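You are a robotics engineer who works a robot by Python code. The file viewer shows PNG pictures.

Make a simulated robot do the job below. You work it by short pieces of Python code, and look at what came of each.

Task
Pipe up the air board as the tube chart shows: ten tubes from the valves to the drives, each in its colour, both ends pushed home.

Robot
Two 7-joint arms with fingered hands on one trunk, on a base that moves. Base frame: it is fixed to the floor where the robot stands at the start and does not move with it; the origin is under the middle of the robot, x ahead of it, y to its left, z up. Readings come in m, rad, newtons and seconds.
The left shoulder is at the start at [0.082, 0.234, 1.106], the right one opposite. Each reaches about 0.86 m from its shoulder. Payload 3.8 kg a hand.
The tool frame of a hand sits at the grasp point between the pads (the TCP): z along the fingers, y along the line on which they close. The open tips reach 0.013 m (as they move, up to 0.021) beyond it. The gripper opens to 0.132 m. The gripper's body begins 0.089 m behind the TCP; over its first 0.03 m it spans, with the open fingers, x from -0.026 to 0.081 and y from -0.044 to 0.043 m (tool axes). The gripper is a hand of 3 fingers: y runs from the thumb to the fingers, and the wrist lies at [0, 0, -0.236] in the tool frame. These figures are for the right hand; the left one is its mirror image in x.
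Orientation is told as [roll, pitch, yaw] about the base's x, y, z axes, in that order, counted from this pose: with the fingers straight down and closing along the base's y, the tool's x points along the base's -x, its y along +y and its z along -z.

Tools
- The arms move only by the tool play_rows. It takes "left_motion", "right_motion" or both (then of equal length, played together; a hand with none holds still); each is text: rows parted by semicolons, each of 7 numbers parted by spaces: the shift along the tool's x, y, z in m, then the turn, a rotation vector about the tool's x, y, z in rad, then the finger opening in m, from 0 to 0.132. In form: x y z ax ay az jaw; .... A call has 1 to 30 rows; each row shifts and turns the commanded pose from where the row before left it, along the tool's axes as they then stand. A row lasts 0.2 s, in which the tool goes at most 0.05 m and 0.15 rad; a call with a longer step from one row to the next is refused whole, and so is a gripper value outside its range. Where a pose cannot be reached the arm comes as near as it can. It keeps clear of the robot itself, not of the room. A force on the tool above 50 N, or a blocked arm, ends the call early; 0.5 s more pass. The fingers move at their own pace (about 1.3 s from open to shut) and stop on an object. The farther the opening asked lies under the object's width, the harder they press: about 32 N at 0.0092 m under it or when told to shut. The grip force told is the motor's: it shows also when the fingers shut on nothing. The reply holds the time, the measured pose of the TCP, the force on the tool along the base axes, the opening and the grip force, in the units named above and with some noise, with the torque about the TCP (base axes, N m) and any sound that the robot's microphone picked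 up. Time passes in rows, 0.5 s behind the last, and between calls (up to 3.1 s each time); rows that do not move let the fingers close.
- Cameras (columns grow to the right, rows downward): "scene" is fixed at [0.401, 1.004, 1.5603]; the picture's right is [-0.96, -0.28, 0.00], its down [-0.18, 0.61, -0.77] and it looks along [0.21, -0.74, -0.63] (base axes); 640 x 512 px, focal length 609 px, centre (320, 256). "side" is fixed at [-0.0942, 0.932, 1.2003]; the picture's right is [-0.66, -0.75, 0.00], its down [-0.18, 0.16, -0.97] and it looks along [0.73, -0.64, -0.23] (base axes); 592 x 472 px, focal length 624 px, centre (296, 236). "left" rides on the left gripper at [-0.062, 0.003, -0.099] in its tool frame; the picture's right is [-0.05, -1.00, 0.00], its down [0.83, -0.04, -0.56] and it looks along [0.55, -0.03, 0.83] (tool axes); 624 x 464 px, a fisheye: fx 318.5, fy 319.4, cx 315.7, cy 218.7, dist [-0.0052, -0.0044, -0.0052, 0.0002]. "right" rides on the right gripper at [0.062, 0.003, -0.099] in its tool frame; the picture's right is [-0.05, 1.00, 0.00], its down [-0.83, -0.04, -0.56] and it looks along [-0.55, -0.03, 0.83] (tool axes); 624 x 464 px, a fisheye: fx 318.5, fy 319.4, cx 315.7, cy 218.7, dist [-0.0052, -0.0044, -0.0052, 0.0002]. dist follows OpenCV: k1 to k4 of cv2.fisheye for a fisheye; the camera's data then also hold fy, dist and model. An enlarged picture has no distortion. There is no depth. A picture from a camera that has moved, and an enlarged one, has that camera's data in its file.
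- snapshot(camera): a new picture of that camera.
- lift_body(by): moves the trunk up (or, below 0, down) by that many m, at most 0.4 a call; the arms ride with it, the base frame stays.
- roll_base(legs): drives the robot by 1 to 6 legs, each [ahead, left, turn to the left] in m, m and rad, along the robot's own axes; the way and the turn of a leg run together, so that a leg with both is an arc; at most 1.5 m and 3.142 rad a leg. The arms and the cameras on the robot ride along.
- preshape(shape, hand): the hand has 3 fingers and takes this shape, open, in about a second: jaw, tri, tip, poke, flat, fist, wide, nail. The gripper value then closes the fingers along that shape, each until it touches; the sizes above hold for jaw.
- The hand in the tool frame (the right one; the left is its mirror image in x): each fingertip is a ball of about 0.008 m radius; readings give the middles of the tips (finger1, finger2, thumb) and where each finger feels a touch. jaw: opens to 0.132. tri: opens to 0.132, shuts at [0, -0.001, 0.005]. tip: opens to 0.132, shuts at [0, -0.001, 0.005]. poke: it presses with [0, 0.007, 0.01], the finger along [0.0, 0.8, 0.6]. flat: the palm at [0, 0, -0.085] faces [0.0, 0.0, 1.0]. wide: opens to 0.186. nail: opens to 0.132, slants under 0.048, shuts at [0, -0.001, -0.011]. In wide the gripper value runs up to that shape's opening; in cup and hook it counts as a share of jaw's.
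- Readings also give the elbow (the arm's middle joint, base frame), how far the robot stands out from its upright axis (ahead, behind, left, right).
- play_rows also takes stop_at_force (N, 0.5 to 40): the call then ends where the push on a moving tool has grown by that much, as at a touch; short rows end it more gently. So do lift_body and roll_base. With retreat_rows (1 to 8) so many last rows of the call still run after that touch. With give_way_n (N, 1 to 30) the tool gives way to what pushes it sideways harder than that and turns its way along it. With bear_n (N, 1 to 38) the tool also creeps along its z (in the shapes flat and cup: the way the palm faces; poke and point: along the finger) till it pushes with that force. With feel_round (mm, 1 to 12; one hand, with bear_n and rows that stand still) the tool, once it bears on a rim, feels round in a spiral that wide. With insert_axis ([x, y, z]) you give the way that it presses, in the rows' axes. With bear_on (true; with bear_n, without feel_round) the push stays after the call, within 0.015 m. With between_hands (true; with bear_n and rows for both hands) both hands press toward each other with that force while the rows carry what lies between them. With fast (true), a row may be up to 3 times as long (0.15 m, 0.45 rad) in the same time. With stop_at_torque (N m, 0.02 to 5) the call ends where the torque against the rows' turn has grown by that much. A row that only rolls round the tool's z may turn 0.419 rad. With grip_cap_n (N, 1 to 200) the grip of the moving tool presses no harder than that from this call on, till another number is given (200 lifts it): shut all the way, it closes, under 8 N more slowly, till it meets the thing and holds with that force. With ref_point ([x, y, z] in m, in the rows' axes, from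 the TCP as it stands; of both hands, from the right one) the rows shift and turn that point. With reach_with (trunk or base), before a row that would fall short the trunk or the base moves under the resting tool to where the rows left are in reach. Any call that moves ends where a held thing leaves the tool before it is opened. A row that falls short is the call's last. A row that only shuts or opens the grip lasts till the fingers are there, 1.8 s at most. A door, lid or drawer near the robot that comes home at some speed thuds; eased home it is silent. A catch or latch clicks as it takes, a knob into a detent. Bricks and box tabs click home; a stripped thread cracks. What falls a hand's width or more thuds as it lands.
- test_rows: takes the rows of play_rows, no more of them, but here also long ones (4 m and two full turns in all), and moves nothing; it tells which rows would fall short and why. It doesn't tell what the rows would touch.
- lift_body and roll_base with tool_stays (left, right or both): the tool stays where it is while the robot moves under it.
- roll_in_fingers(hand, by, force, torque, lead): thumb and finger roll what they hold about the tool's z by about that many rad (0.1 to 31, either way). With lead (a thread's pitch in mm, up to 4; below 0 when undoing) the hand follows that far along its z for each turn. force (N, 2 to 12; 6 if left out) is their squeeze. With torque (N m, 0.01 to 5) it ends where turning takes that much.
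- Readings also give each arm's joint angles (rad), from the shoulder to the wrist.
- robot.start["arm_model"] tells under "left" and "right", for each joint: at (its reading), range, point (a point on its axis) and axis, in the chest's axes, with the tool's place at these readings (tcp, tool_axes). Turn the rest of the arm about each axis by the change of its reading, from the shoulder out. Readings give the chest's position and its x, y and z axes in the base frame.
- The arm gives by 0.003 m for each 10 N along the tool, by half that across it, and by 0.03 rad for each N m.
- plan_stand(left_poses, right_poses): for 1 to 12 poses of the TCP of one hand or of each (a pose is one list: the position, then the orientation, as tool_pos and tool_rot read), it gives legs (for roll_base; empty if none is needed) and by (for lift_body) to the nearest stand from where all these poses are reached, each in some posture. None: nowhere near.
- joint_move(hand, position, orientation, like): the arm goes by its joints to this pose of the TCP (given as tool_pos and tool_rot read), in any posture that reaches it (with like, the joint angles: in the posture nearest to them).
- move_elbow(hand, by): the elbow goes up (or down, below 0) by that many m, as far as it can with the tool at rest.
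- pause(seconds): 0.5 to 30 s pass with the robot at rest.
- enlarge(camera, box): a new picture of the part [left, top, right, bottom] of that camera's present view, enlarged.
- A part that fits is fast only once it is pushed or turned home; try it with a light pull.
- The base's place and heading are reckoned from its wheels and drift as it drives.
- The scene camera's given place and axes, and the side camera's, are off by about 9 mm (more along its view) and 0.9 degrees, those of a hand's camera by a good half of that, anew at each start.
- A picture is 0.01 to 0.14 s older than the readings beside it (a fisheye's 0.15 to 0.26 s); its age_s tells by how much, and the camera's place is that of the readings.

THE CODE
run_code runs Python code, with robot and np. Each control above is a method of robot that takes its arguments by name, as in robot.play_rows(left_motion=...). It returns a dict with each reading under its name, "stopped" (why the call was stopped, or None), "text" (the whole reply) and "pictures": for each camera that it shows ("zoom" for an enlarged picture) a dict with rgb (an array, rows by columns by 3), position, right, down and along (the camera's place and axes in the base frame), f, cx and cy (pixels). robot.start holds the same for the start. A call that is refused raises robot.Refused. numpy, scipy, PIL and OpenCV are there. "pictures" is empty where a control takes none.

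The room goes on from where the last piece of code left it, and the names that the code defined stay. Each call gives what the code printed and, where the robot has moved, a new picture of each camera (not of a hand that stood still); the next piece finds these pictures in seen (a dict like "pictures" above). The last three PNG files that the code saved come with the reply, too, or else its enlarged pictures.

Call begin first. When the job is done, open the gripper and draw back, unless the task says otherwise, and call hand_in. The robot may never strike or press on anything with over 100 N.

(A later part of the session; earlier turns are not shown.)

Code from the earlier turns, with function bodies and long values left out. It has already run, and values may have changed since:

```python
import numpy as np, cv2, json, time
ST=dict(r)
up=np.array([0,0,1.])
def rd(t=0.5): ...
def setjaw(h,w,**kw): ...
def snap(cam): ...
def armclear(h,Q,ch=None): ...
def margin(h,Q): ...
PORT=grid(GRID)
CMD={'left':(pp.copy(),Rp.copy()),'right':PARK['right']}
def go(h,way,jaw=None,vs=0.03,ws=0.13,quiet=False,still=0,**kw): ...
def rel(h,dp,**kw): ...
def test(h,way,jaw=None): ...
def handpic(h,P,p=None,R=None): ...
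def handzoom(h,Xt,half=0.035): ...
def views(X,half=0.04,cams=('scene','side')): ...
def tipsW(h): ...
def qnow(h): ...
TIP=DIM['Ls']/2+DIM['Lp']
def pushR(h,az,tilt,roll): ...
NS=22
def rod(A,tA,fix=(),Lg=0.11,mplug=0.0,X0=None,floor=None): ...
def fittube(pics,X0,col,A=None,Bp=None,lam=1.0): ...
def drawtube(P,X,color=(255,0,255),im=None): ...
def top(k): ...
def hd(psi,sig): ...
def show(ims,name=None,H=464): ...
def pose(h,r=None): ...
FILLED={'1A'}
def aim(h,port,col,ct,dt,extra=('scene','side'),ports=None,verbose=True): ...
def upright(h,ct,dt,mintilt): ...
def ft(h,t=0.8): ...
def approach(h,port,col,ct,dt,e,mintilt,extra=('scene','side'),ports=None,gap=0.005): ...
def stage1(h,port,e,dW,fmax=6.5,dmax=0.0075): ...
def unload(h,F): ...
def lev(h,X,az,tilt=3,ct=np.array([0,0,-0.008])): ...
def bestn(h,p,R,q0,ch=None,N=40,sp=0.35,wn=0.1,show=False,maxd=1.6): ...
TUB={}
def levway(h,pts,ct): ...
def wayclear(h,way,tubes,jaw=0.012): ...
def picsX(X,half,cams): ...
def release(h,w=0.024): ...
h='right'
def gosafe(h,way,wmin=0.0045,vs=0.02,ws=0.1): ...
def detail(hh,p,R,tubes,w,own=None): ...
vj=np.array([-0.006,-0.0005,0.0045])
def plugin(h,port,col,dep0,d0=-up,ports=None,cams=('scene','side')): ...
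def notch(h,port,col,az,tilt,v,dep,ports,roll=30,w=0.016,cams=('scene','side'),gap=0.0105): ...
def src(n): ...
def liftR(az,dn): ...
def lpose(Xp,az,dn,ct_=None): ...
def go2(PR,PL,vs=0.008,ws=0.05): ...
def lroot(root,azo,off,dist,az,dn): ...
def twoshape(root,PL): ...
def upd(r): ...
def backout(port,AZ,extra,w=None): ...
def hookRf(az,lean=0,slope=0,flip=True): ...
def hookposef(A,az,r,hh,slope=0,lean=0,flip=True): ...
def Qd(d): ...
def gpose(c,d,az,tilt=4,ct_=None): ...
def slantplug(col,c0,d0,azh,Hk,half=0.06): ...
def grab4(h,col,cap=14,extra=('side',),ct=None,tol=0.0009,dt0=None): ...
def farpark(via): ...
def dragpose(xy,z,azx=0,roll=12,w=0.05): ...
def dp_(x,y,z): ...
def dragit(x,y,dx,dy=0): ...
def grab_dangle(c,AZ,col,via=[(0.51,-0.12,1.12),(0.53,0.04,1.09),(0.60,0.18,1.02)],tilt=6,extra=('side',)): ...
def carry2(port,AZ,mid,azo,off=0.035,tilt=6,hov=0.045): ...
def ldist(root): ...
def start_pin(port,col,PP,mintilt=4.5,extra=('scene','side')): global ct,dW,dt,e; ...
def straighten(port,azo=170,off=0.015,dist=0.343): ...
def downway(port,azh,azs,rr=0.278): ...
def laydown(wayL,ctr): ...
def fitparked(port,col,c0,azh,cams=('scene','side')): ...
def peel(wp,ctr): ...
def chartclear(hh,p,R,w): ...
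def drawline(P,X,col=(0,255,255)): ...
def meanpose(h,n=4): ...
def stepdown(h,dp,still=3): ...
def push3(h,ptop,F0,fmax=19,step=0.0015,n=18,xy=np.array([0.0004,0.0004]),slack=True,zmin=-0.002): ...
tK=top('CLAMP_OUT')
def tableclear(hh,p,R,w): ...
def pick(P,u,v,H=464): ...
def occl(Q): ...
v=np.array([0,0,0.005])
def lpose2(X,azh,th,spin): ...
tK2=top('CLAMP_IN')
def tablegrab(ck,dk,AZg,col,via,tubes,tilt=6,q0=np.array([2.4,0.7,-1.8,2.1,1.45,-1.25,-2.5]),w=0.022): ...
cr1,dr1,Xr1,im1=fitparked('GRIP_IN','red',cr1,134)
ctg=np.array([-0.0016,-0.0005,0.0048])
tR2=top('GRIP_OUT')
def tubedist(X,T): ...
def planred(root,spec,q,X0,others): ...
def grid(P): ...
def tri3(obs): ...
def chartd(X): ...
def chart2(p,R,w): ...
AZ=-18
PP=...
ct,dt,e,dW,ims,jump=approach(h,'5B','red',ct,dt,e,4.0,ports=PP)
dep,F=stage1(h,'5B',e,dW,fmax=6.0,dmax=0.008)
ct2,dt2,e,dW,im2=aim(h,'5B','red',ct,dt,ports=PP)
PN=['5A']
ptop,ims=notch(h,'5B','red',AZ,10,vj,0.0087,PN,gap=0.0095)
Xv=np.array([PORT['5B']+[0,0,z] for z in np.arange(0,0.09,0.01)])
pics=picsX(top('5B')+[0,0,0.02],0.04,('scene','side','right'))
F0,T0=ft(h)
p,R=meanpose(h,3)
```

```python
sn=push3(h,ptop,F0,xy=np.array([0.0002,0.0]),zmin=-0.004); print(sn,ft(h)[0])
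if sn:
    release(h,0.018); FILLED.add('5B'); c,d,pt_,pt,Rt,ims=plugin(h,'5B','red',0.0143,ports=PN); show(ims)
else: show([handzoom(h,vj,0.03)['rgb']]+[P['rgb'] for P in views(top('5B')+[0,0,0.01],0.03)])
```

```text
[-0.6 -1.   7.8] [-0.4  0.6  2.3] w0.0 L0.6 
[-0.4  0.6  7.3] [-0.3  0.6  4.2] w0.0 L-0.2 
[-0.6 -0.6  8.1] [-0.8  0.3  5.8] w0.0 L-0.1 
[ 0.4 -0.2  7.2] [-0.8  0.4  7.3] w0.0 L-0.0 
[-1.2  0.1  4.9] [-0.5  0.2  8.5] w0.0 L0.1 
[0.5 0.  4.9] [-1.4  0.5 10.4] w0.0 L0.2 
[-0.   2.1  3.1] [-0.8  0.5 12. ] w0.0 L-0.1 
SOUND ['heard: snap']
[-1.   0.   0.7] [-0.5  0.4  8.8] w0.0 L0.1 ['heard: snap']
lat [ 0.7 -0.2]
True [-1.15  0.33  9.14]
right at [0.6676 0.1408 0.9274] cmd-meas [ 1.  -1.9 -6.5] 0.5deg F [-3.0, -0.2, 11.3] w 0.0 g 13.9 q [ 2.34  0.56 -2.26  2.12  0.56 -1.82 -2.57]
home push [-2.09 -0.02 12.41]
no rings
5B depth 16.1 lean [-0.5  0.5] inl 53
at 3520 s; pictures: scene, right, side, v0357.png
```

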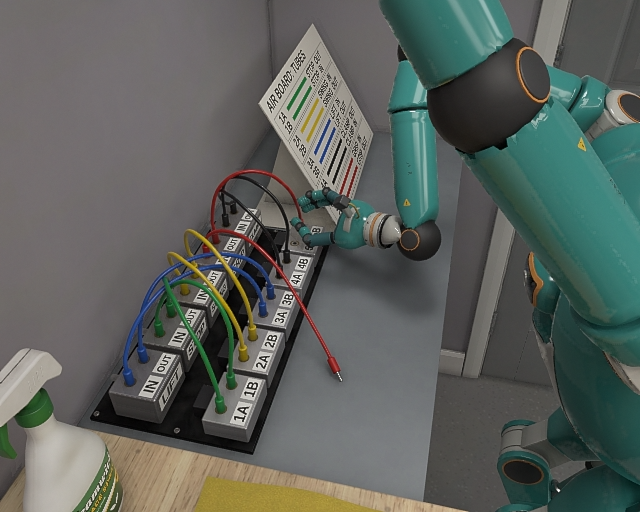

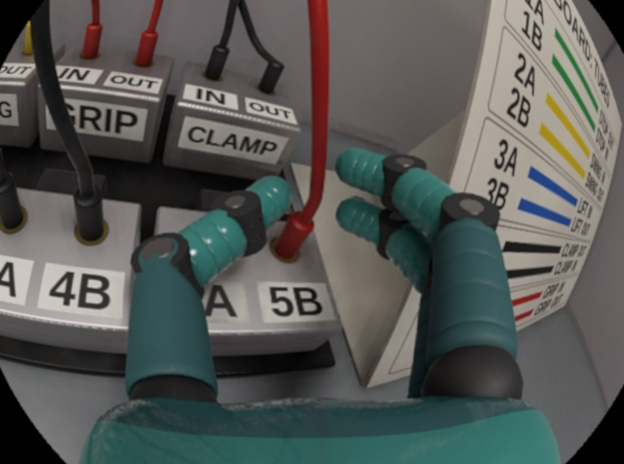

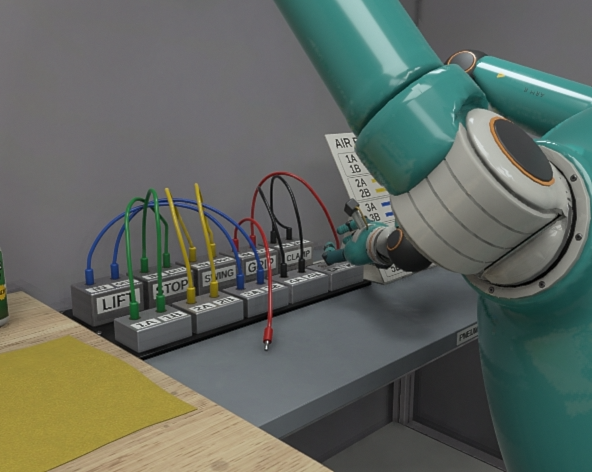

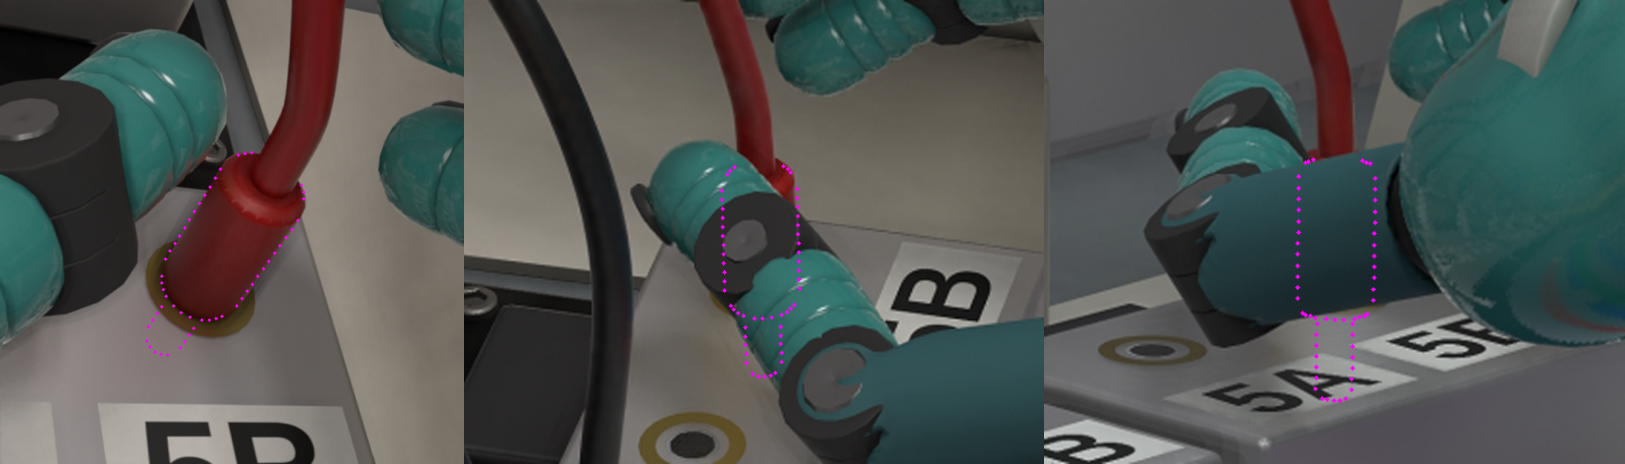

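```python
p,R=CMD[h]; R1=pushR(h,AZ,14,30)
way=[(p-0.026*hd(AZ,0)+[0,0,0.006],R1)]+levway(h,[([0.635,0.16,0.96],-14,24),([0.605,0.21,1.01],-8,42)],v)
wayclear(h,way,[TUB['k_1'],TUB['k_2'],TUB['r_1']],jaw=0.018); print([chart2(*P,0.018) for P in way]); tt=test(h,way); print(tt[:200])
if 'every row' in tt:
    for P in way: go(h,P,vs=0.01,ws=0.07,quiet=True); print(ft(h)[0],end=' ')
    rd(1.0); print(qnow(h))
    X0=rod(tR2,up,[(NS,top('5B'),-up)],X0=np.array([tR2+(top('5B')-tR2)*s+[0,0,0.12*np.sin(np.pi*s)] for s in np.linspace(0,1,NS+1)]))
    pics=views(np.array([0.73,0.20,0.98]),0.12)+[handpic(h,snap(h),*pose(h))]; Xk=fittube(pics,X0,'red',A=tR2,Bp=top('5B')); print(np.round(Xk[::2],3)); TUB['r_2']=Xk
    TUB['k_1']=fittube(pics,TUB['k_1'],'black',A=tK,Bp=top('4A')); print(np.round(TUB['k_1'][::2],3))
    TUB['k_2']=fittube(pics,TUB['k_2'],'black',A=tK2,Bp=top('4B')); print(np.round(TUB['k_2'][::2],3))
    show([drawtube(P,TUB['k_2'],im=drawtube(P,TUB['k_1'],color=(0,255,255),im=drawtube(P,Xk,color=(255,255,0)))) for P in pics])
```

```text
room 0.005 tubes [0.071 0.036 0.117]
room 0.021 tubes [0.077 0.041 0.104]
room 0.047 tubes [0.078 0.041 0.097]
['30.6', '54.5', '119.9']
every row is in reach
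[-0.04  0.02 -0.3 ] [ 0.   -0.03  0.03] [ 0.22 -0.07  0.13] [ 2.513  0.888 -1.733  2.238  1.166 -1.482 -2.644]
[[0.798 0.233 0.935]
 [0.797 0.235 0.966]
 [0.791 0.236 0.996]
 [0.78  0.235 1.025]
 [0.76  0.228 1.047]
 [0.734 0.215 1.056]
 [0.709 0.199 1.048]
 [0.69  0.185 1.027]
 [0.679 0.171 1.001]
 [0.674 0.157 0.974]
 [0.672 0.144 0.945]
 [0.672 0.134 0.916]]
[[0.801 0.137 0.934]
 [0.805 0.163 0.947]
 [0.802 0.182 0.97 ]
 [0.795 0.203 0.992]
 [0.782 0.222 1.013]
 [0.763 0.243 1.027]
 [0.739 0.262 1.031]
 [0.713 0.277 1.022]
 [0.689 0.283 1.003]
 [0.674 0.282 0.976]
 [0.669 0.275 0.947]
 [0.668 0.269 0.916]]
[[0.8   0.181 0.935]
 [0.798 0.186 0.966]
 [0.791 0.193 0.995]
 [0.778 0.204 1.02 ]
 [0.758 0.217 1.041]
 [0.732 0.23  1.052]
 [0.703 0.239 1.047]
 [0.678 0.245 1.03 ]
 [0.662 0.246 1.004]
 [0.66  0.24  0.975]
 [0.665 0.232 0.945]
 [0.669 0.228 0.915]]
at 3529 s; pictures: scene, right, left, side, v0358.png
```

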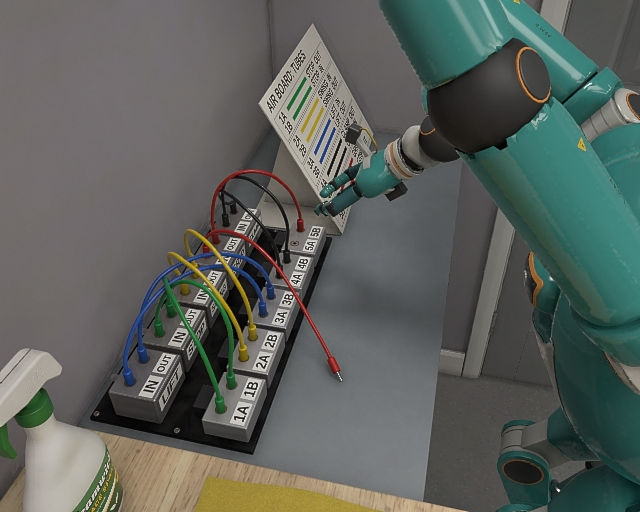

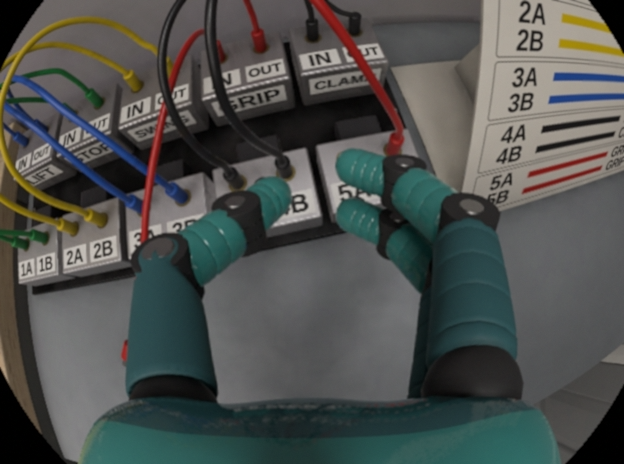

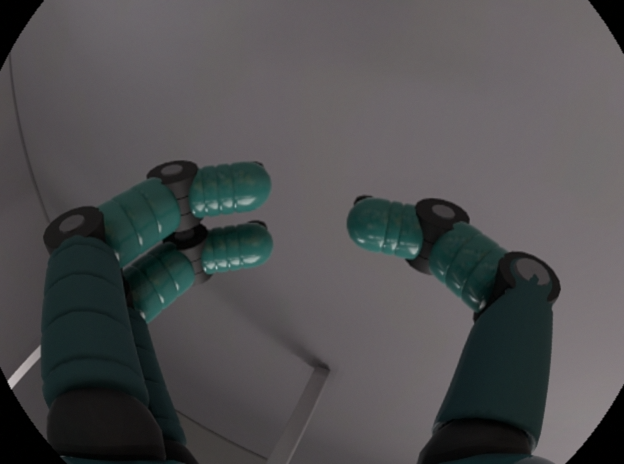

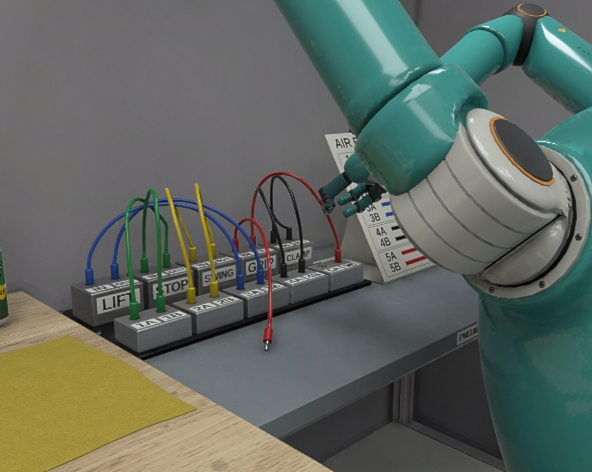

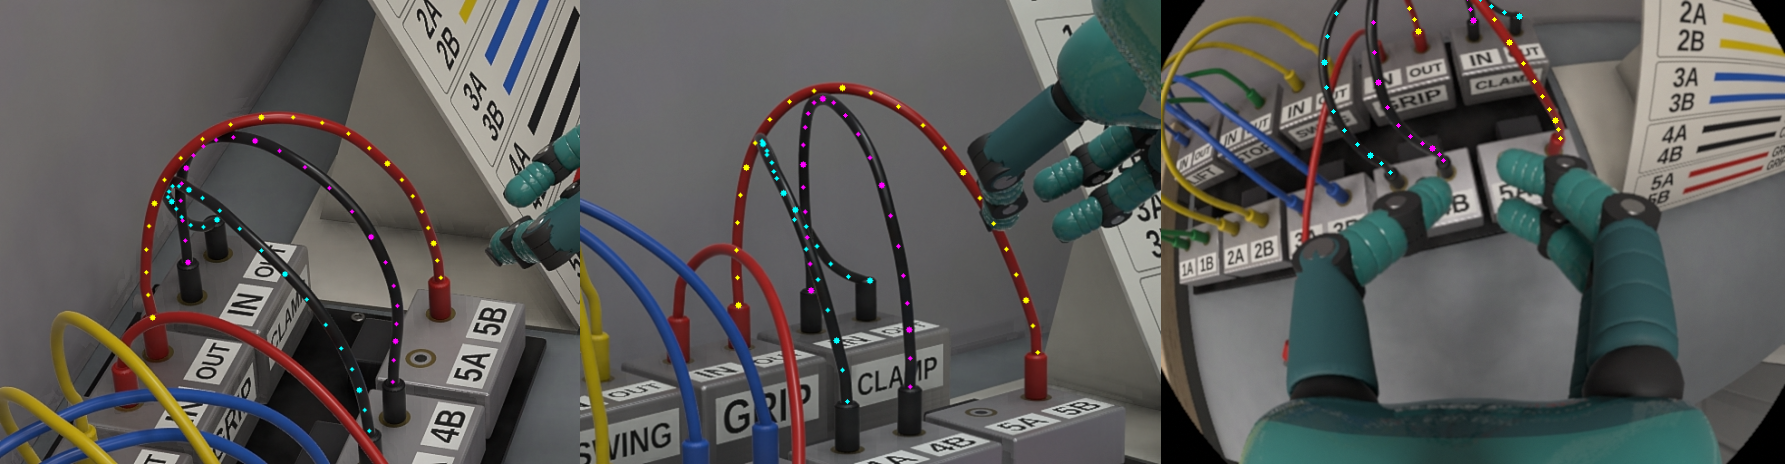

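```python
cr1,dr1,Xr1,im1=fitparked('GRIP_IN','red',cr1,134); TUB['r_1']=Xr1; show(im1)
azh=np.degrees(np.arctan2(dr1[1],dr1[0])); print(azh,np.degrees(np.arcsin(-dr1[2])),cr1+TIP*dr1)
for daz in (-5,0,5,10,15):
    az=azh%360-180+daz; P=gpose(cr1,dr1,az,tilt=6,ct_=ctg); q=bestn(h,*P,np.array([2.4,0.2,-1.71,1.5,1.6,-1.45,-2.29]),wn=0.02,sp=0.4,maxd=2.0,N=80)
    print('   ',round(az),np.round(P[1][:,2],2),tableclear(h,*P,0.02),'|',detail(h,*P,{k:TUB[k] for k in ('b_a','y_1','y_2')},0.02),None if q is None else (np.round(q,2),round(float(margin(h,q)),2),np.round(armclear(h,q)[0],3)))
PV=PORT['5A']; T_={k:TUB[k] for k in ('k_2','r_2')}; ct=np.array([-0.0016,0.0003,0.005])
for az in (-20,-12,-6,0,6,12):
    Pi=lev(h,PV+[0,0,0.018],az,8,ct); q=bestn(h,*Pi,np.array([2.2,0.8,-2.1,2.25,0.3,-1.7,-2.3]),sp=0.4,maxd=2.2,wn=0.02,N=80)
    Pa=lev(h,PV+[0,0,0.045],az,8,ct)
    R=pushR(h,az,10,30); Pp=(top('5A')+[0,0,0.008]-R@vj,R); q2=bestn(h,*Pp,q,sp=0.3) if q is not None else None
    print(az,'above',detail(h,*Pa,T_,0.008).rsplit('|',1)[0],'ins',chart2(*Pi,0.016),detail(h,*Pi,T_,0.016).rsplit('|',1)[0],None if q is None else (np.round(q,2),round(float(margin(h,q)),2)),'push',detail(h,*Pp,T_,0.016).rsplit('|',1)[0],None if q2 is None else round(float(margin(h,q2)),2))
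```

```text
plug red [0.5346 0.414  0.8658] [-0.616   0.6371 -0.4634] inl 97 / 109 
134.03518760567346 27.603570923663224 [0.5185 0.4307 0.8537]
    -51 [ 0.19 -0.32 -0.93] F2tip 3.3 Ttip 4.8 | b_a cam 102 | y_1 Tkn 86 | y_2 cam 87 | table F2tip 3 (array([ 2.34,  0.04, -1.69,  1.16,  1.78, -1.57, -2.34]), 0.44, np.float64(0.054))
    -46 [ 0.26 -0.26 -0.93] F2tip 1.8 Ttip 6.2 | b_a cam 107 | y_1 Tkn 90 | y_2 cam 95 | table F2tip 2 (array([ 2.34,  0.09, -1.67,  1.29,  1.7 , -1.51, -2.27]), 0.49, np.float64(0.063))
    -41 [ 0.32 -0.2  -0.93] F2tip 0.3 Ttip 7.6 | b_a cam 112 | y_1 Tkn 95 | y_2 Tmid 98 | table F2tip 0 (array([ 2.36,  0.14, -1.68,  1.41,  1.64, -1.44, -2.2 ]), 0.54, np.float64(0.069))
    -36 [ 0.38 -0.14 -0.92] F2tip -1.1 F1tip 7.7 | b_a cam 117 | y_1 Tmid 97 | y_2 Tmid 100 | table F2tip -1 (array([ 2.4 ,  0.18, -1.72,  1.52,  1.59, -1.35, -2.13]), 0.57, np.float64(0.07))
    -31 [ 0.43 -0.07 -0.9 ] F2tip -2.6 F1tip 6.3 | b_a cam 121 | y_1 Tmid 100 | y_2 Tmid 102 | table F2tip -3 (array([ 2.39,  0.21, -1.72,  1.62,  1.49, -1.31, -2.05]), 0.57, np.float64(0.077))
-20 above k_2 Tmid 7 | r_2 F1tip 7  ins 56.2 k_2 Tmid 2 | r_2 F1tip 13  (array([ 2.4 ,  0.32, -2.33,  1.99,  0.77, -1.77, -1.92]), 0.23) push k_2 Tmid 3 | r_2 F1mid 9  0.27
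-12 above k_2 Tmid 9 | r_2 F1tip 6  ins 50.9 k_2 Tmid 4 | r_2 F1mid 12  (array([ 2.36,  0.41, -2.34,  2.09,  0.55, -1.78, -1.96]), 0.23) push k_2 Tmid 7 | r_2 F1mid 6  0.27
-6 above k_2 Tmid 11 | r_2 F1tip 6  ins 44.7 k_2 Tmid 7 | r_2 F1mid 9  (array([ 2.32,  0.51, -2.33,  2.15,  0.36, -1.78, -2.03]), 0.23) push k_2 Tmid 10 | r_2 F1mid 4  0.26
0 above k_2 Tmid 14 | r_2 F1mid 4  ins 38.7 k_2 Tmid 11 | r_2 F1mid 5  (array([ 2.26,  0.62, -2.31,  2.2 ,  0.16, -1.75, -2.14]), 0.26) push k_2 Tmid 13 | r_2 F1mid 2  0.28
6 above k_2 Tmid 17 | r_2 F1mid 0  ins 33.1 k_2 Tmid 15 | r_2 F1mid 1  (array([ 2.2 ,  0.75, -2.28,  2.23, -0.03, -1.68, -2.24]), 0.28) push k_2 Tmid 17 | r_2 F1mid -1  0.24
12 above k_2 Tmid 21 | r_2 F1mid -3  ins 28.4 k_2 Tmid 18 | r_2 F1mid -2  (array([ 2.18,  0.83, -2.3 ,  2.25, -0.18, -1.57, -2.28]), 0.26) push k_2 Tmid 21 | r_2 F2mid -4  0.23
at 3529 s; pictures: v0359.png
```

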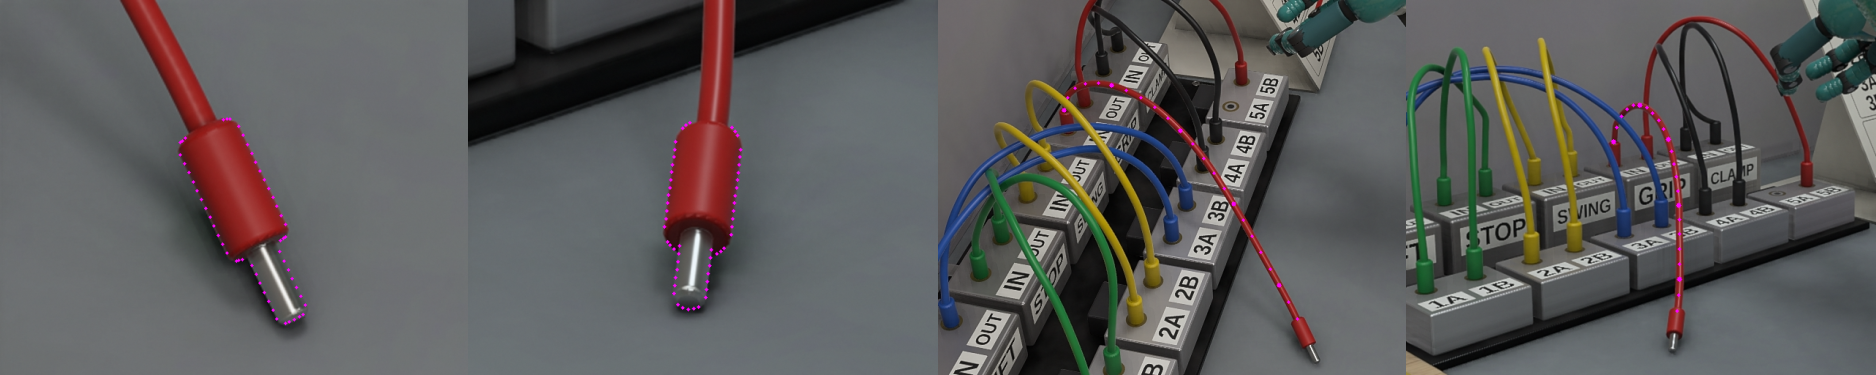

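```python
AZg=-48
res=tablegrab(cr1,dr1,AZg,'red',[(0.55,0.32,1.02)],list(TUB.values()),q0=np.array([2.34,0.07,-1.68,1.24,1.73,-1.53,-2.3]),w=0.02)
print(res[0],res[1]); 
if len(res[2]): show(res[2])
```

```text
[ 2.45  0.06 -1.68  1.21  1.84 -1.56 -2.32] marg 0.45 arm 0.042 all 0.044
clear 0.044 other 0.082 tubes 0.036
right at [0.5237 0.4273 0.9124] cmd-meas [ 0.1 -0.3  0.3] 0.3deg F [0.1, 1.3, 0.6] w 0.0202 g 0.0 q [ 2.43  0.06 -1.64  1.2   1.81 -1.59 -2.32]
plug red [-0.0027 -0.0005  0.0498] [-0.9935  0.011   0.1135] inl 76 / 108 
shift [-0.4  1.3 -0.3]
F2tip 2.1 Ttip 5.2
[0.04 0.3  0.04]
[[-3.2, -0.4, 5.3], [-3.1, -0.3, 5.3]] [-0.99  0.    0.1 ]
[[-1.5, 0.4, 4.2], [-1.5, 0.4, 4.3]] [-0.99  0.    0.11]
w 0.0062 13.9 [[0.008, 0.008, 0.0063], [-0.0106, 0.0065, 0.0062], [-0.0005, -0.0054, 0.0047]]
plug red [-0.0019  0.0011  0.0043] [-0.9921 -0.0749  0.1007] inl 35 / 42 
[-0.0019  0.0011  0.0043] [-0.9921 -0.0749  0.1007]
at 3547 s; pictures: scene, right, side, v0360.png
```

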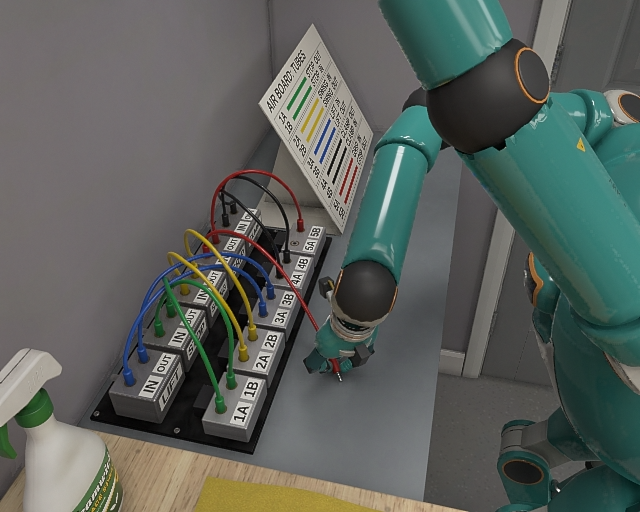

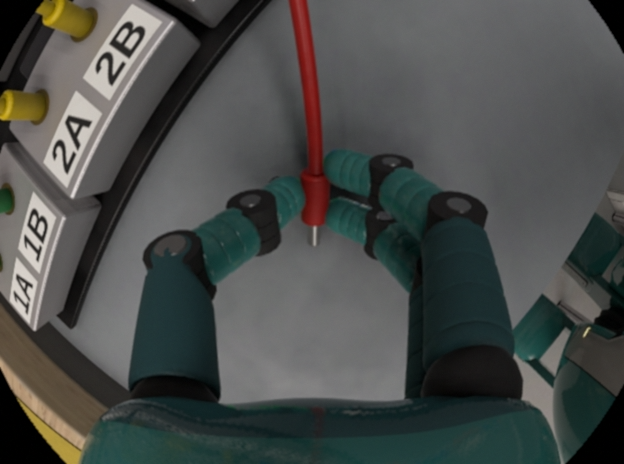

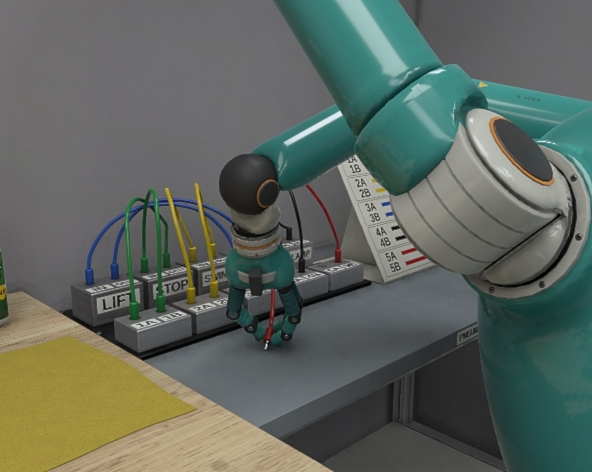

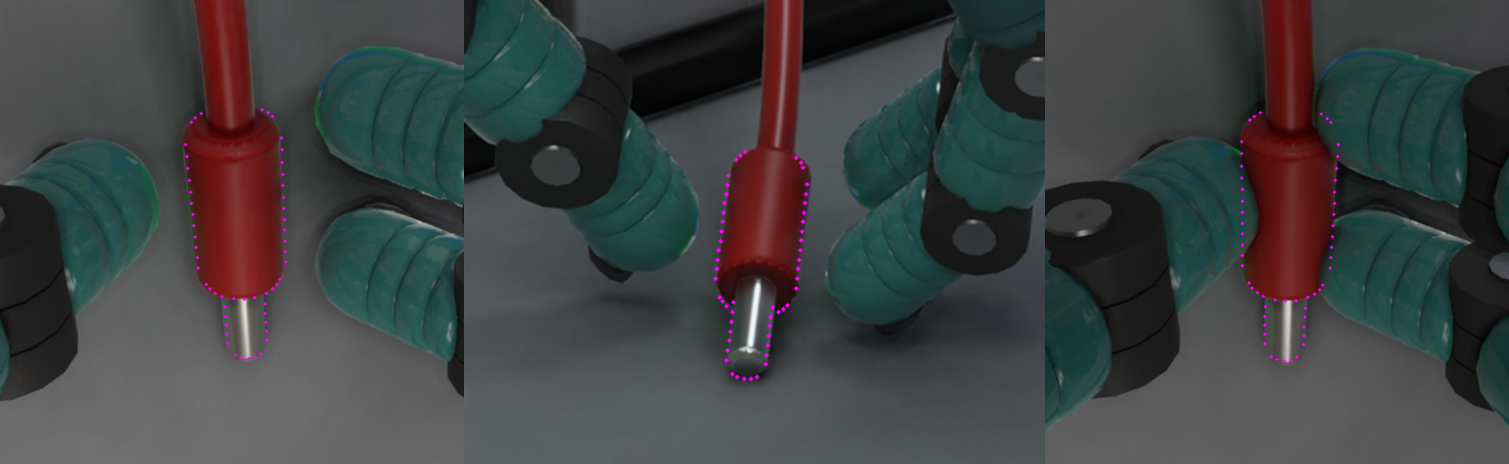

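```python
ct=np.array([-0.0022,0.0008,0.0048]); dt=res[1]; tR1=top('GRIP_IN')
spec=[(152,0.287,0.92,30,-42),(153,0.268,0.98,33,-34),(155,0.24,1.03,39,-26),(162,0.212,1.06,46,-18),(180,0.198,1.062,52,-10),(197,0.19,1.05,58,-6),(209,0.182,1.02,68,-6),(213,0.172,0.975,80,-7)]
way=planred(tR1,spec,qnow(h),Xr1,('k_1','k_2','r_2'))
wayclear(h,way,[TUB[k] for k in ('k_1','k_2','r_2','b_a','b_b')],jaw=0.008); tt=test(h,way); print(tt[:600])
if 'every row' in tt:
    rel(h,[0.002,0,0.012],vs=0.004,quiet=True)
    ok=gosafe(h,way[:4],wmin=0.004,vs=0.009,ws=0.05); rd(1.0); print(ft(h)[0],ST[h+'_grasp_force'],qnow(h))
    show([P['rgb'] for P in views(np.array([0.70,0.28,1.0]),0.14)]+[handzoom(h,ct,0.03)['rgb']],H=600)
```

```text
[0.543 0.41  0.92 ] q (array([ 2.45,  0.01, -1.69,  1.06,  1.83, -1.69, -2.68]), 0.32) apex 1.015 bend max 11 end 1 k_1 39 k_2 83 r_2 42
[0.558 0.397 0.98 ] q (array([ 2.52,  0.17, -1.61,  1.26,  1.76, -1.67, -2.66]), 0.34) apex 1.050 bend max 9 end 1 k_1 37 k_2 73 r_2 42
[0.579 0.376 1.03 ] q (array([ 2.56,  0.32, -1.56,  1.43,  1.63, -1.66, -2.68]), 0.32) apex 1.086 bend max 8 end 4 k_1 41 k_2 68 r_2 40
[0.595 0.341 1.06 ] q (array([ 2.58,  0.47, -1.55,  1.64,  1.51, -1.64, -2.73]), 0.27) apex 1.112 bend max 8 end 7 k_1 43 k_2 67 r_2 39
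[0.598 0.275 1.062] q (array([ 2.58,  0.68, -1.6 ,  1.95,  1.38, -1.62, -2.83]), 0.17) apex 1.118 bend max 9 end 8 k_1 44 k_2 64 r_2 39
[0.615 0.219 1.05 ] q (array([ 2.76,  0.78, -1.92,  2.17,  1.23, -1.41, -2.8 ]), 0.2) apex 1.115 bend max 10 end 8 k_1 45 k_2 62 r_2 40
[0.637 0.187 1.02 ] q (array([ 2.74,  0.72, -2.14,  2.29,  0.89, -1.44, -2.52]), 0.23) apex 1.105 bend max 11 end 7 k_1 44 k_2 52 r_2 41
[0.652 0.181 0.975] q (array([ 2.47,  0.66, -2.15,  2.28,  0.56, -1.71, -2.31]), 0.24) apex 1.086 bend max 12 end 4 k_1 38 k_2 35 r_2 26
room 0.001 tubes [0.149 0.167 0.234 0.106 0.121]
room 0.058 tubes [0.138 0.156 0.222 0.101 0.114]
room 0.093 tubes [0.121 0.132 0.191 0.094 0.104]
room 0.134 tubes [0.107 0.105 0.156 0.094 0.101]
room 0.157 tubes [0.094 0.074 0.11  0.102 0.103]
room 0.133 tubes [0.087 0.051 0.07  0.13  0.118]
room 0.086 tubes [0.078 0.037 0.035 0.15  0.126]
room 0.059 tubes [0.061 0.02  0.011 0.138 0.106]
every row is in reach
6.3 6.3 6.3 6.3 
[ 0.    0.22 -0.16] 13.7 [ 2.653  0.471 -1.632  1.646  1.576 -1.573 -2.724]
at 3557 s; pictures: scene, right, side, v0361.png
```

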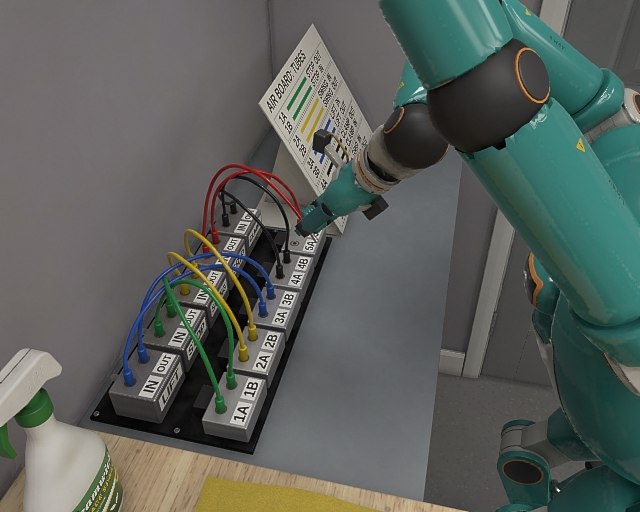

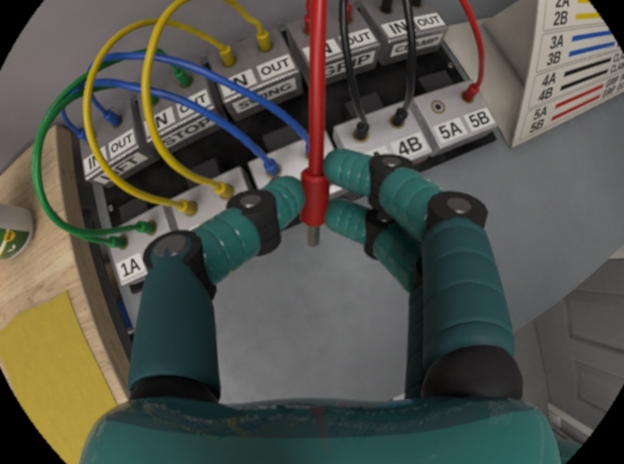

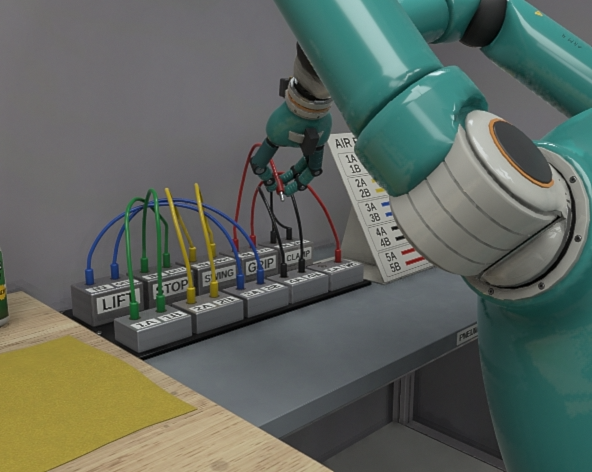

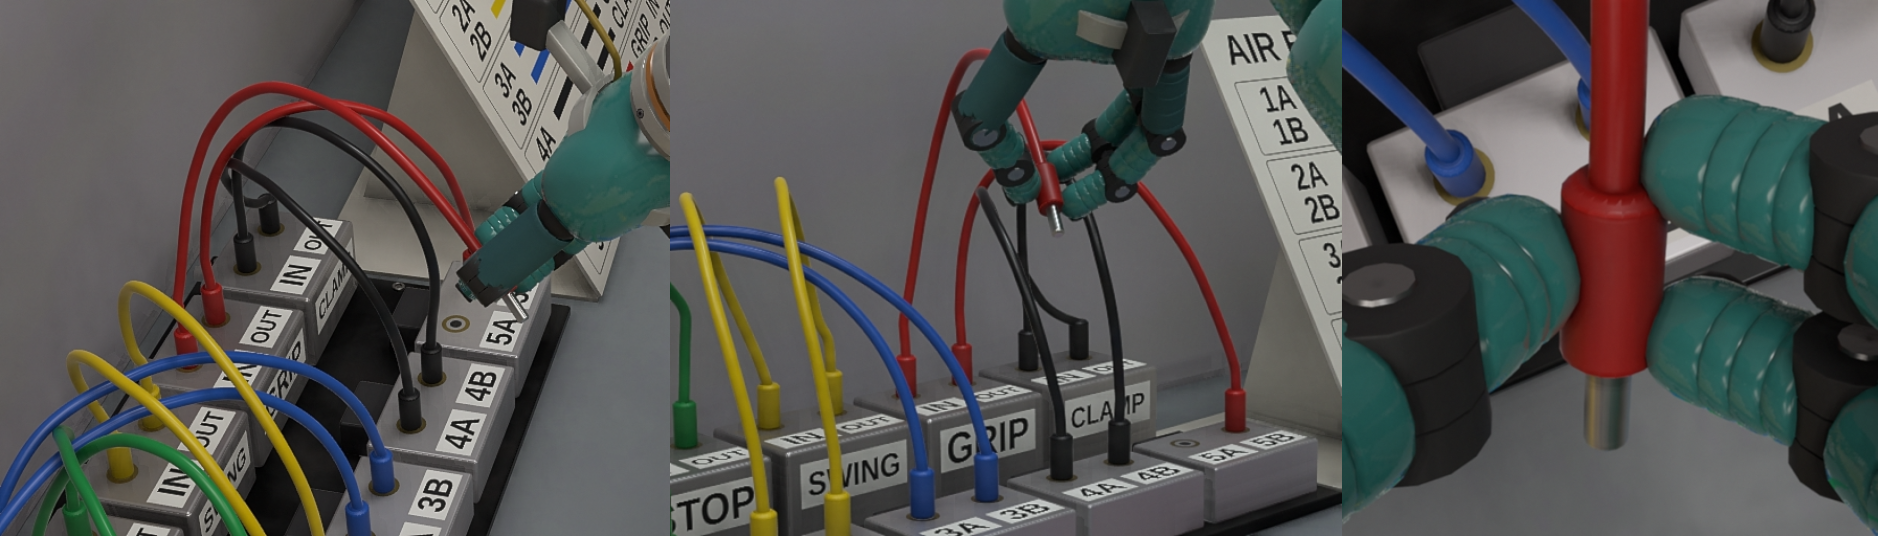

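```python
AZ=-7; PV=PORT['5A']
way2=way[4:]+[gpose(np.array([0.661,0.180,0.948]),hd(213,86),AZ,tilt=6,ct_=ct)]+levway(h,[(PV+[-0.001,0.001,0.039],AZ,6)],ct)
for P in way2[-3:]: print(chart2(*P,0.008),detail(h,*P,{k:TUB[k] for k in ('r_2','k_2')},0.008))
tt=test(h,way2); print(tt[:300])
if 'every row' in tt:
    ok=gosafe(h,way2[:3],wmin=0.004,vs=0.009,ws=0.05) and gosafe(h,way2[3:],wmin=0.004,vs=0.006,ws=0.05); rd(); print(ft(h)[0],ST[h+'_grasp_force'],qnow(h))
    PP=['5A']
    ct,dt,e,dW,im2=aim(h,'5A','red',ct,dt,ports=PP); show(im2)
    show([P['rgb'] for P in views(np.array([0.71,0.21,0.98]),0.12)],H=600)
```

```text
66.7 r_2 F1tip 11 | k_2 Tmid 20 | chart F2mid 59
58.2 r_2 F1tip 8 | k_2 Tmid 13 | valves F2tip 38
51.3 r_2 F1mid 9 | k_2 Tmid 9 | valves F2mid 19
every row is in reach
6.3 6.3 6.6 
7.1 7.2 7.2 
[-0.33  0.34 -0.14] 14.0 [ 2.255  0.607 -2.197  2.175  0.293 -1.857 -2.194]
locate [('5A', 0.94)] dp [-0.7  0.4 -0.3] dr [0.   0.01 0.  ] res 0.01
ct [-2.7  1.1  5.8] dt [-0.988 -0.144  0.048] tip-port [-1.1  3.6 14.3] d [-0.043  0.145 -0.989] inl 65
at 3569 s; pictures: scene, right, side, v0362.png, v0363.png
```

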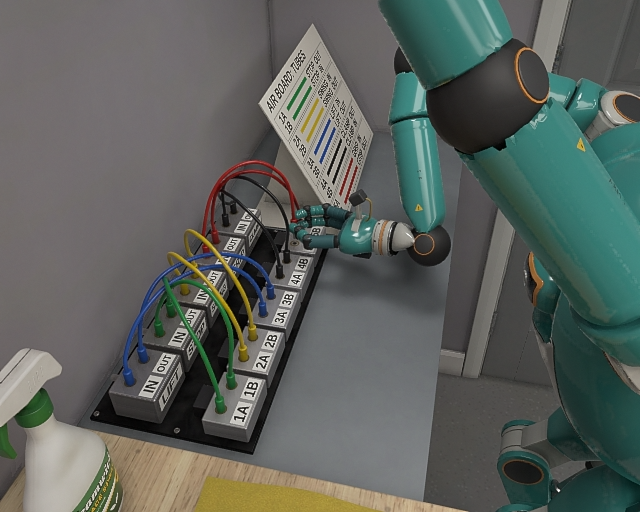

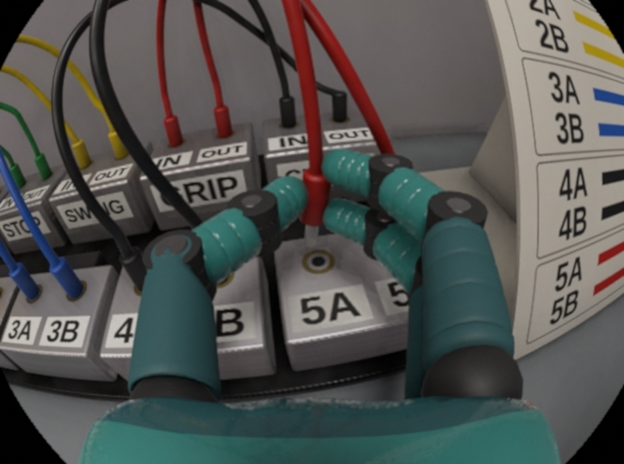

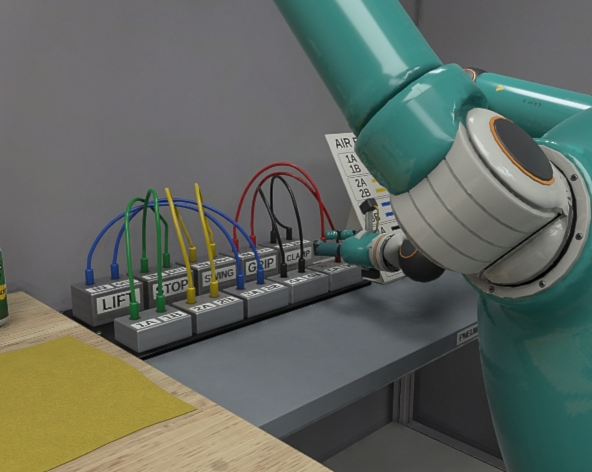

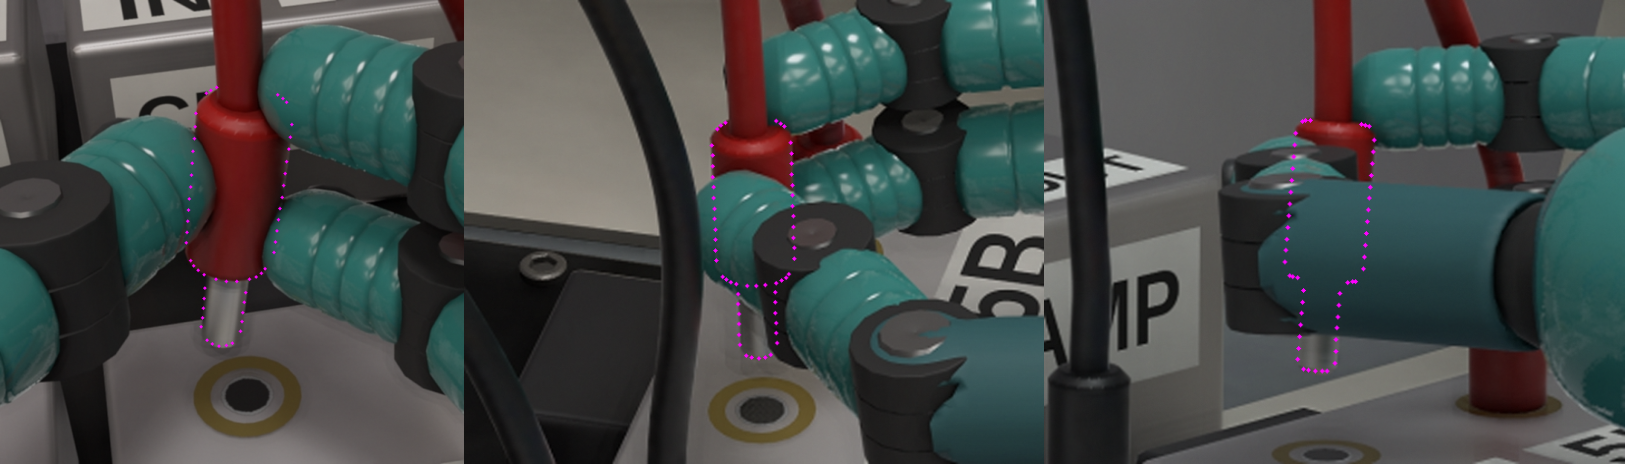

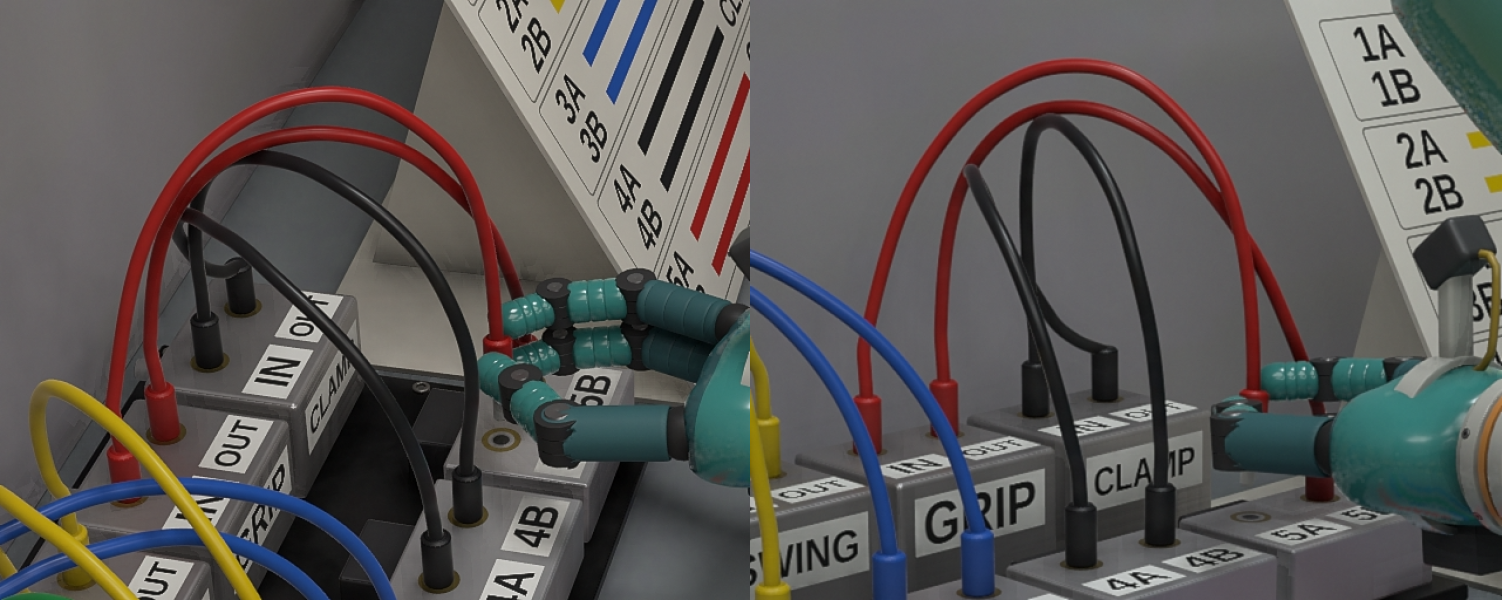

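```python
p2,R2=upright(h,ct,dt,4.0); print(test(h,[(p2-e+[0,0,0.005],R2),(p2-e+[0,0,-0.008],R2)])[:200], chart2(p2-e,R2,0.008), detail(h,p2-e+[0,0,-0.008],R2,{k:TUB[k] for k in ('k_2','r_2')},0.008),detail(h,p2-e+[0,0,-0.008],R2,{k:TUB[k] for k in ('k_2','r_2')},0.016))
ct,dt,e,dW,ims,jump=approach(h,'5A','red',ct,dt,e,4.0,ports=PP); print(qnow(h),ft(h)[0],ST[h+'_grip_width']); show(ims)
```

```text
every row is in reach 49.6 k_2 Tmid 8 | r_2 F1mid 13 | valves F2tip -0 k_2 Tmid 6 | r_2 F1mid 11 | valves F2tip 0
locate [('5A', 0.83)] dp [ 1.4 -0.1  0.5] dr [-0.   -0.01  0.  ] res 0.01
ct [-2.1  1.   5.1] dt [-0.988 -0.153  0.04 ] tip-port [-0.   0.9  4.9] d [-0.03   0.008 -1.   ] inl 66
in-hand tip change 1.2 mm
[ 2.251  0.539 -2.248  2.135  0.305 -1.888 -2.271] [-0.11  0.3   0.56] 0.0072
at 3571 s; pictures: scene, right, side, v0364.png
```

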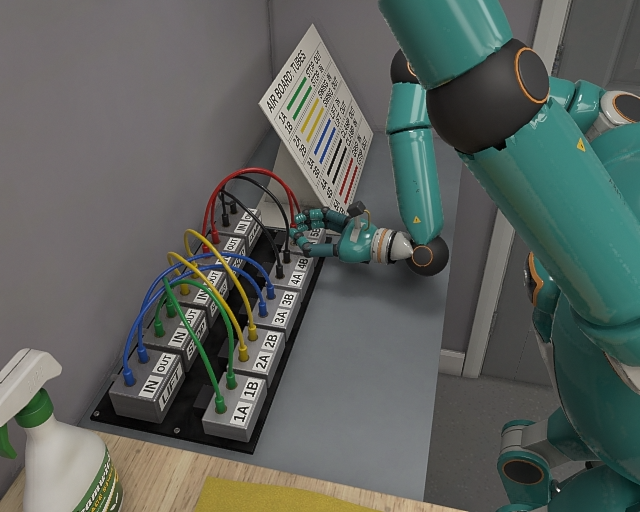

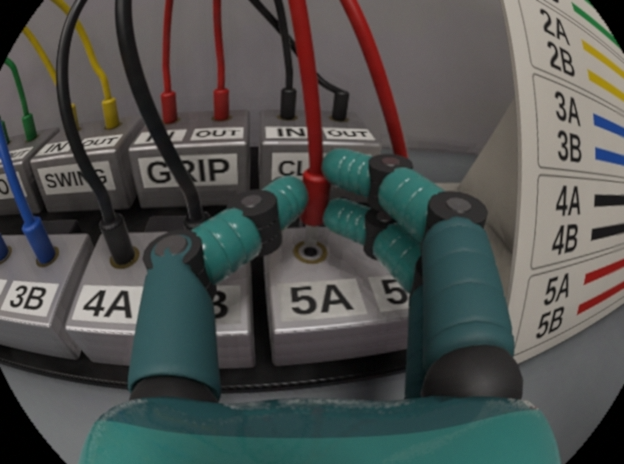

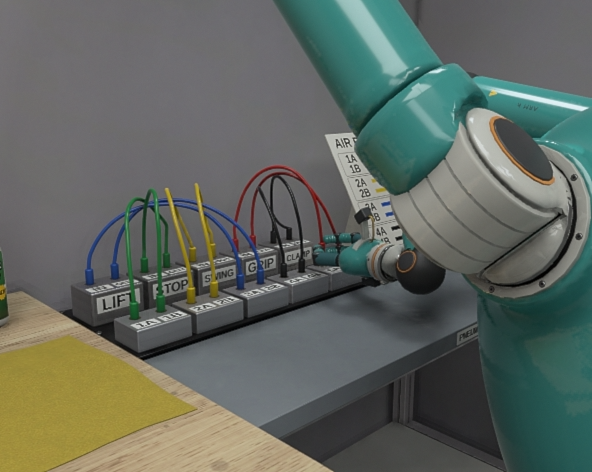

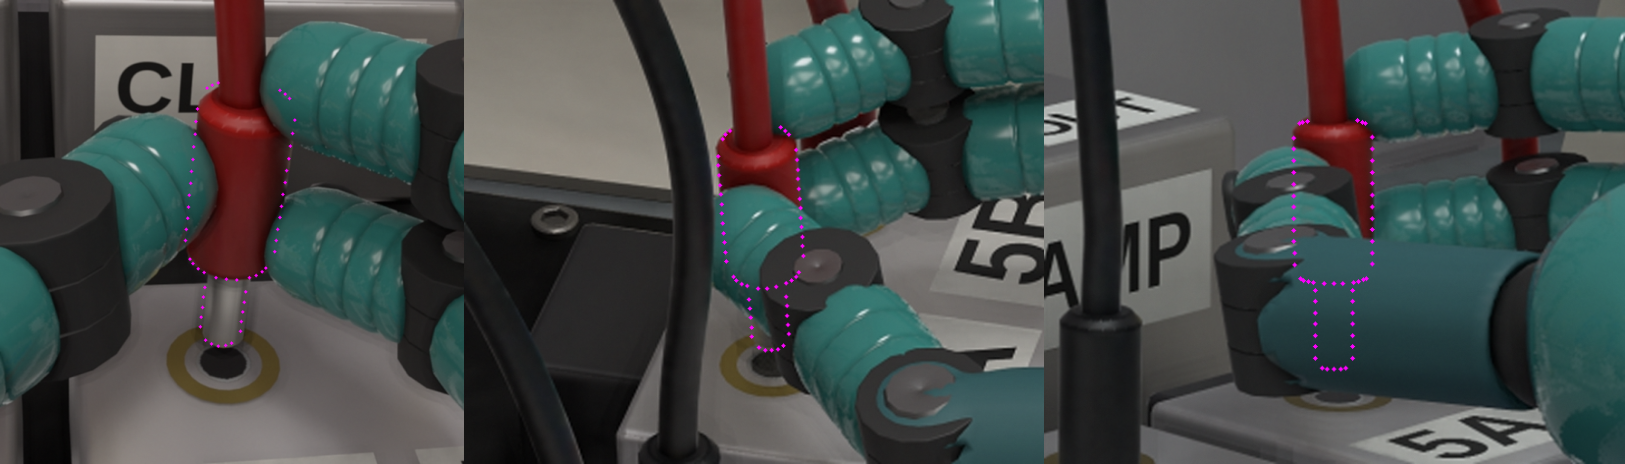

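```python
dep,F=stage1(h,'5A',e,dW,fmax=6.0,dmax=0.008)
ct2,dt2,e,dW,im2=aim(h,'5A','red',ct,dt,ports=PP); show(im2); print(qnow(h))
```

```text
0.2/0.2 F[-0.0, 0.1, -0.1] T0.04 w7.2
1.4/1.4 F[0.1, 0.3, -0.2] T0.07 w7.2
2.6/2.5 F[0.2, 0.4, 0.1] T0.06 w7.2
3.8/3.3 F[0.1, 0.3, 0.8] T0.02 w7.2
5.0/3.7 F[0.4, 0.0, 2.2] T0.06 w7.0
6.2/3.9 F[0.4, -0.1, 3.9] T0.05 w7.0
7.4/5.9 F[0.3, -0.4, 2.6] T0.04 w7.1
8.6/7.0 F[0.4, -0.3, 2.6] T0.08 w7.1
9.8/7.3 F[0.5, -0.1, 4.2] T0.05 w7.1
11.0/8.1 F[0.2, -0.5, 4.8] T0.06 w7.1
no rings
ct [-2.6  1.2  6.5] dt [-0.988 -0.135  0.072] tip-port [  0.5  -0.1 -10.5] d [ 0.004 -0.012 -1.   ] inl 54
[ 2.217  0.515 -2.262  2.107  0.288 -1.901 -2.255]
at 3581 s; pictures: scene, right, side, v0365.png
```

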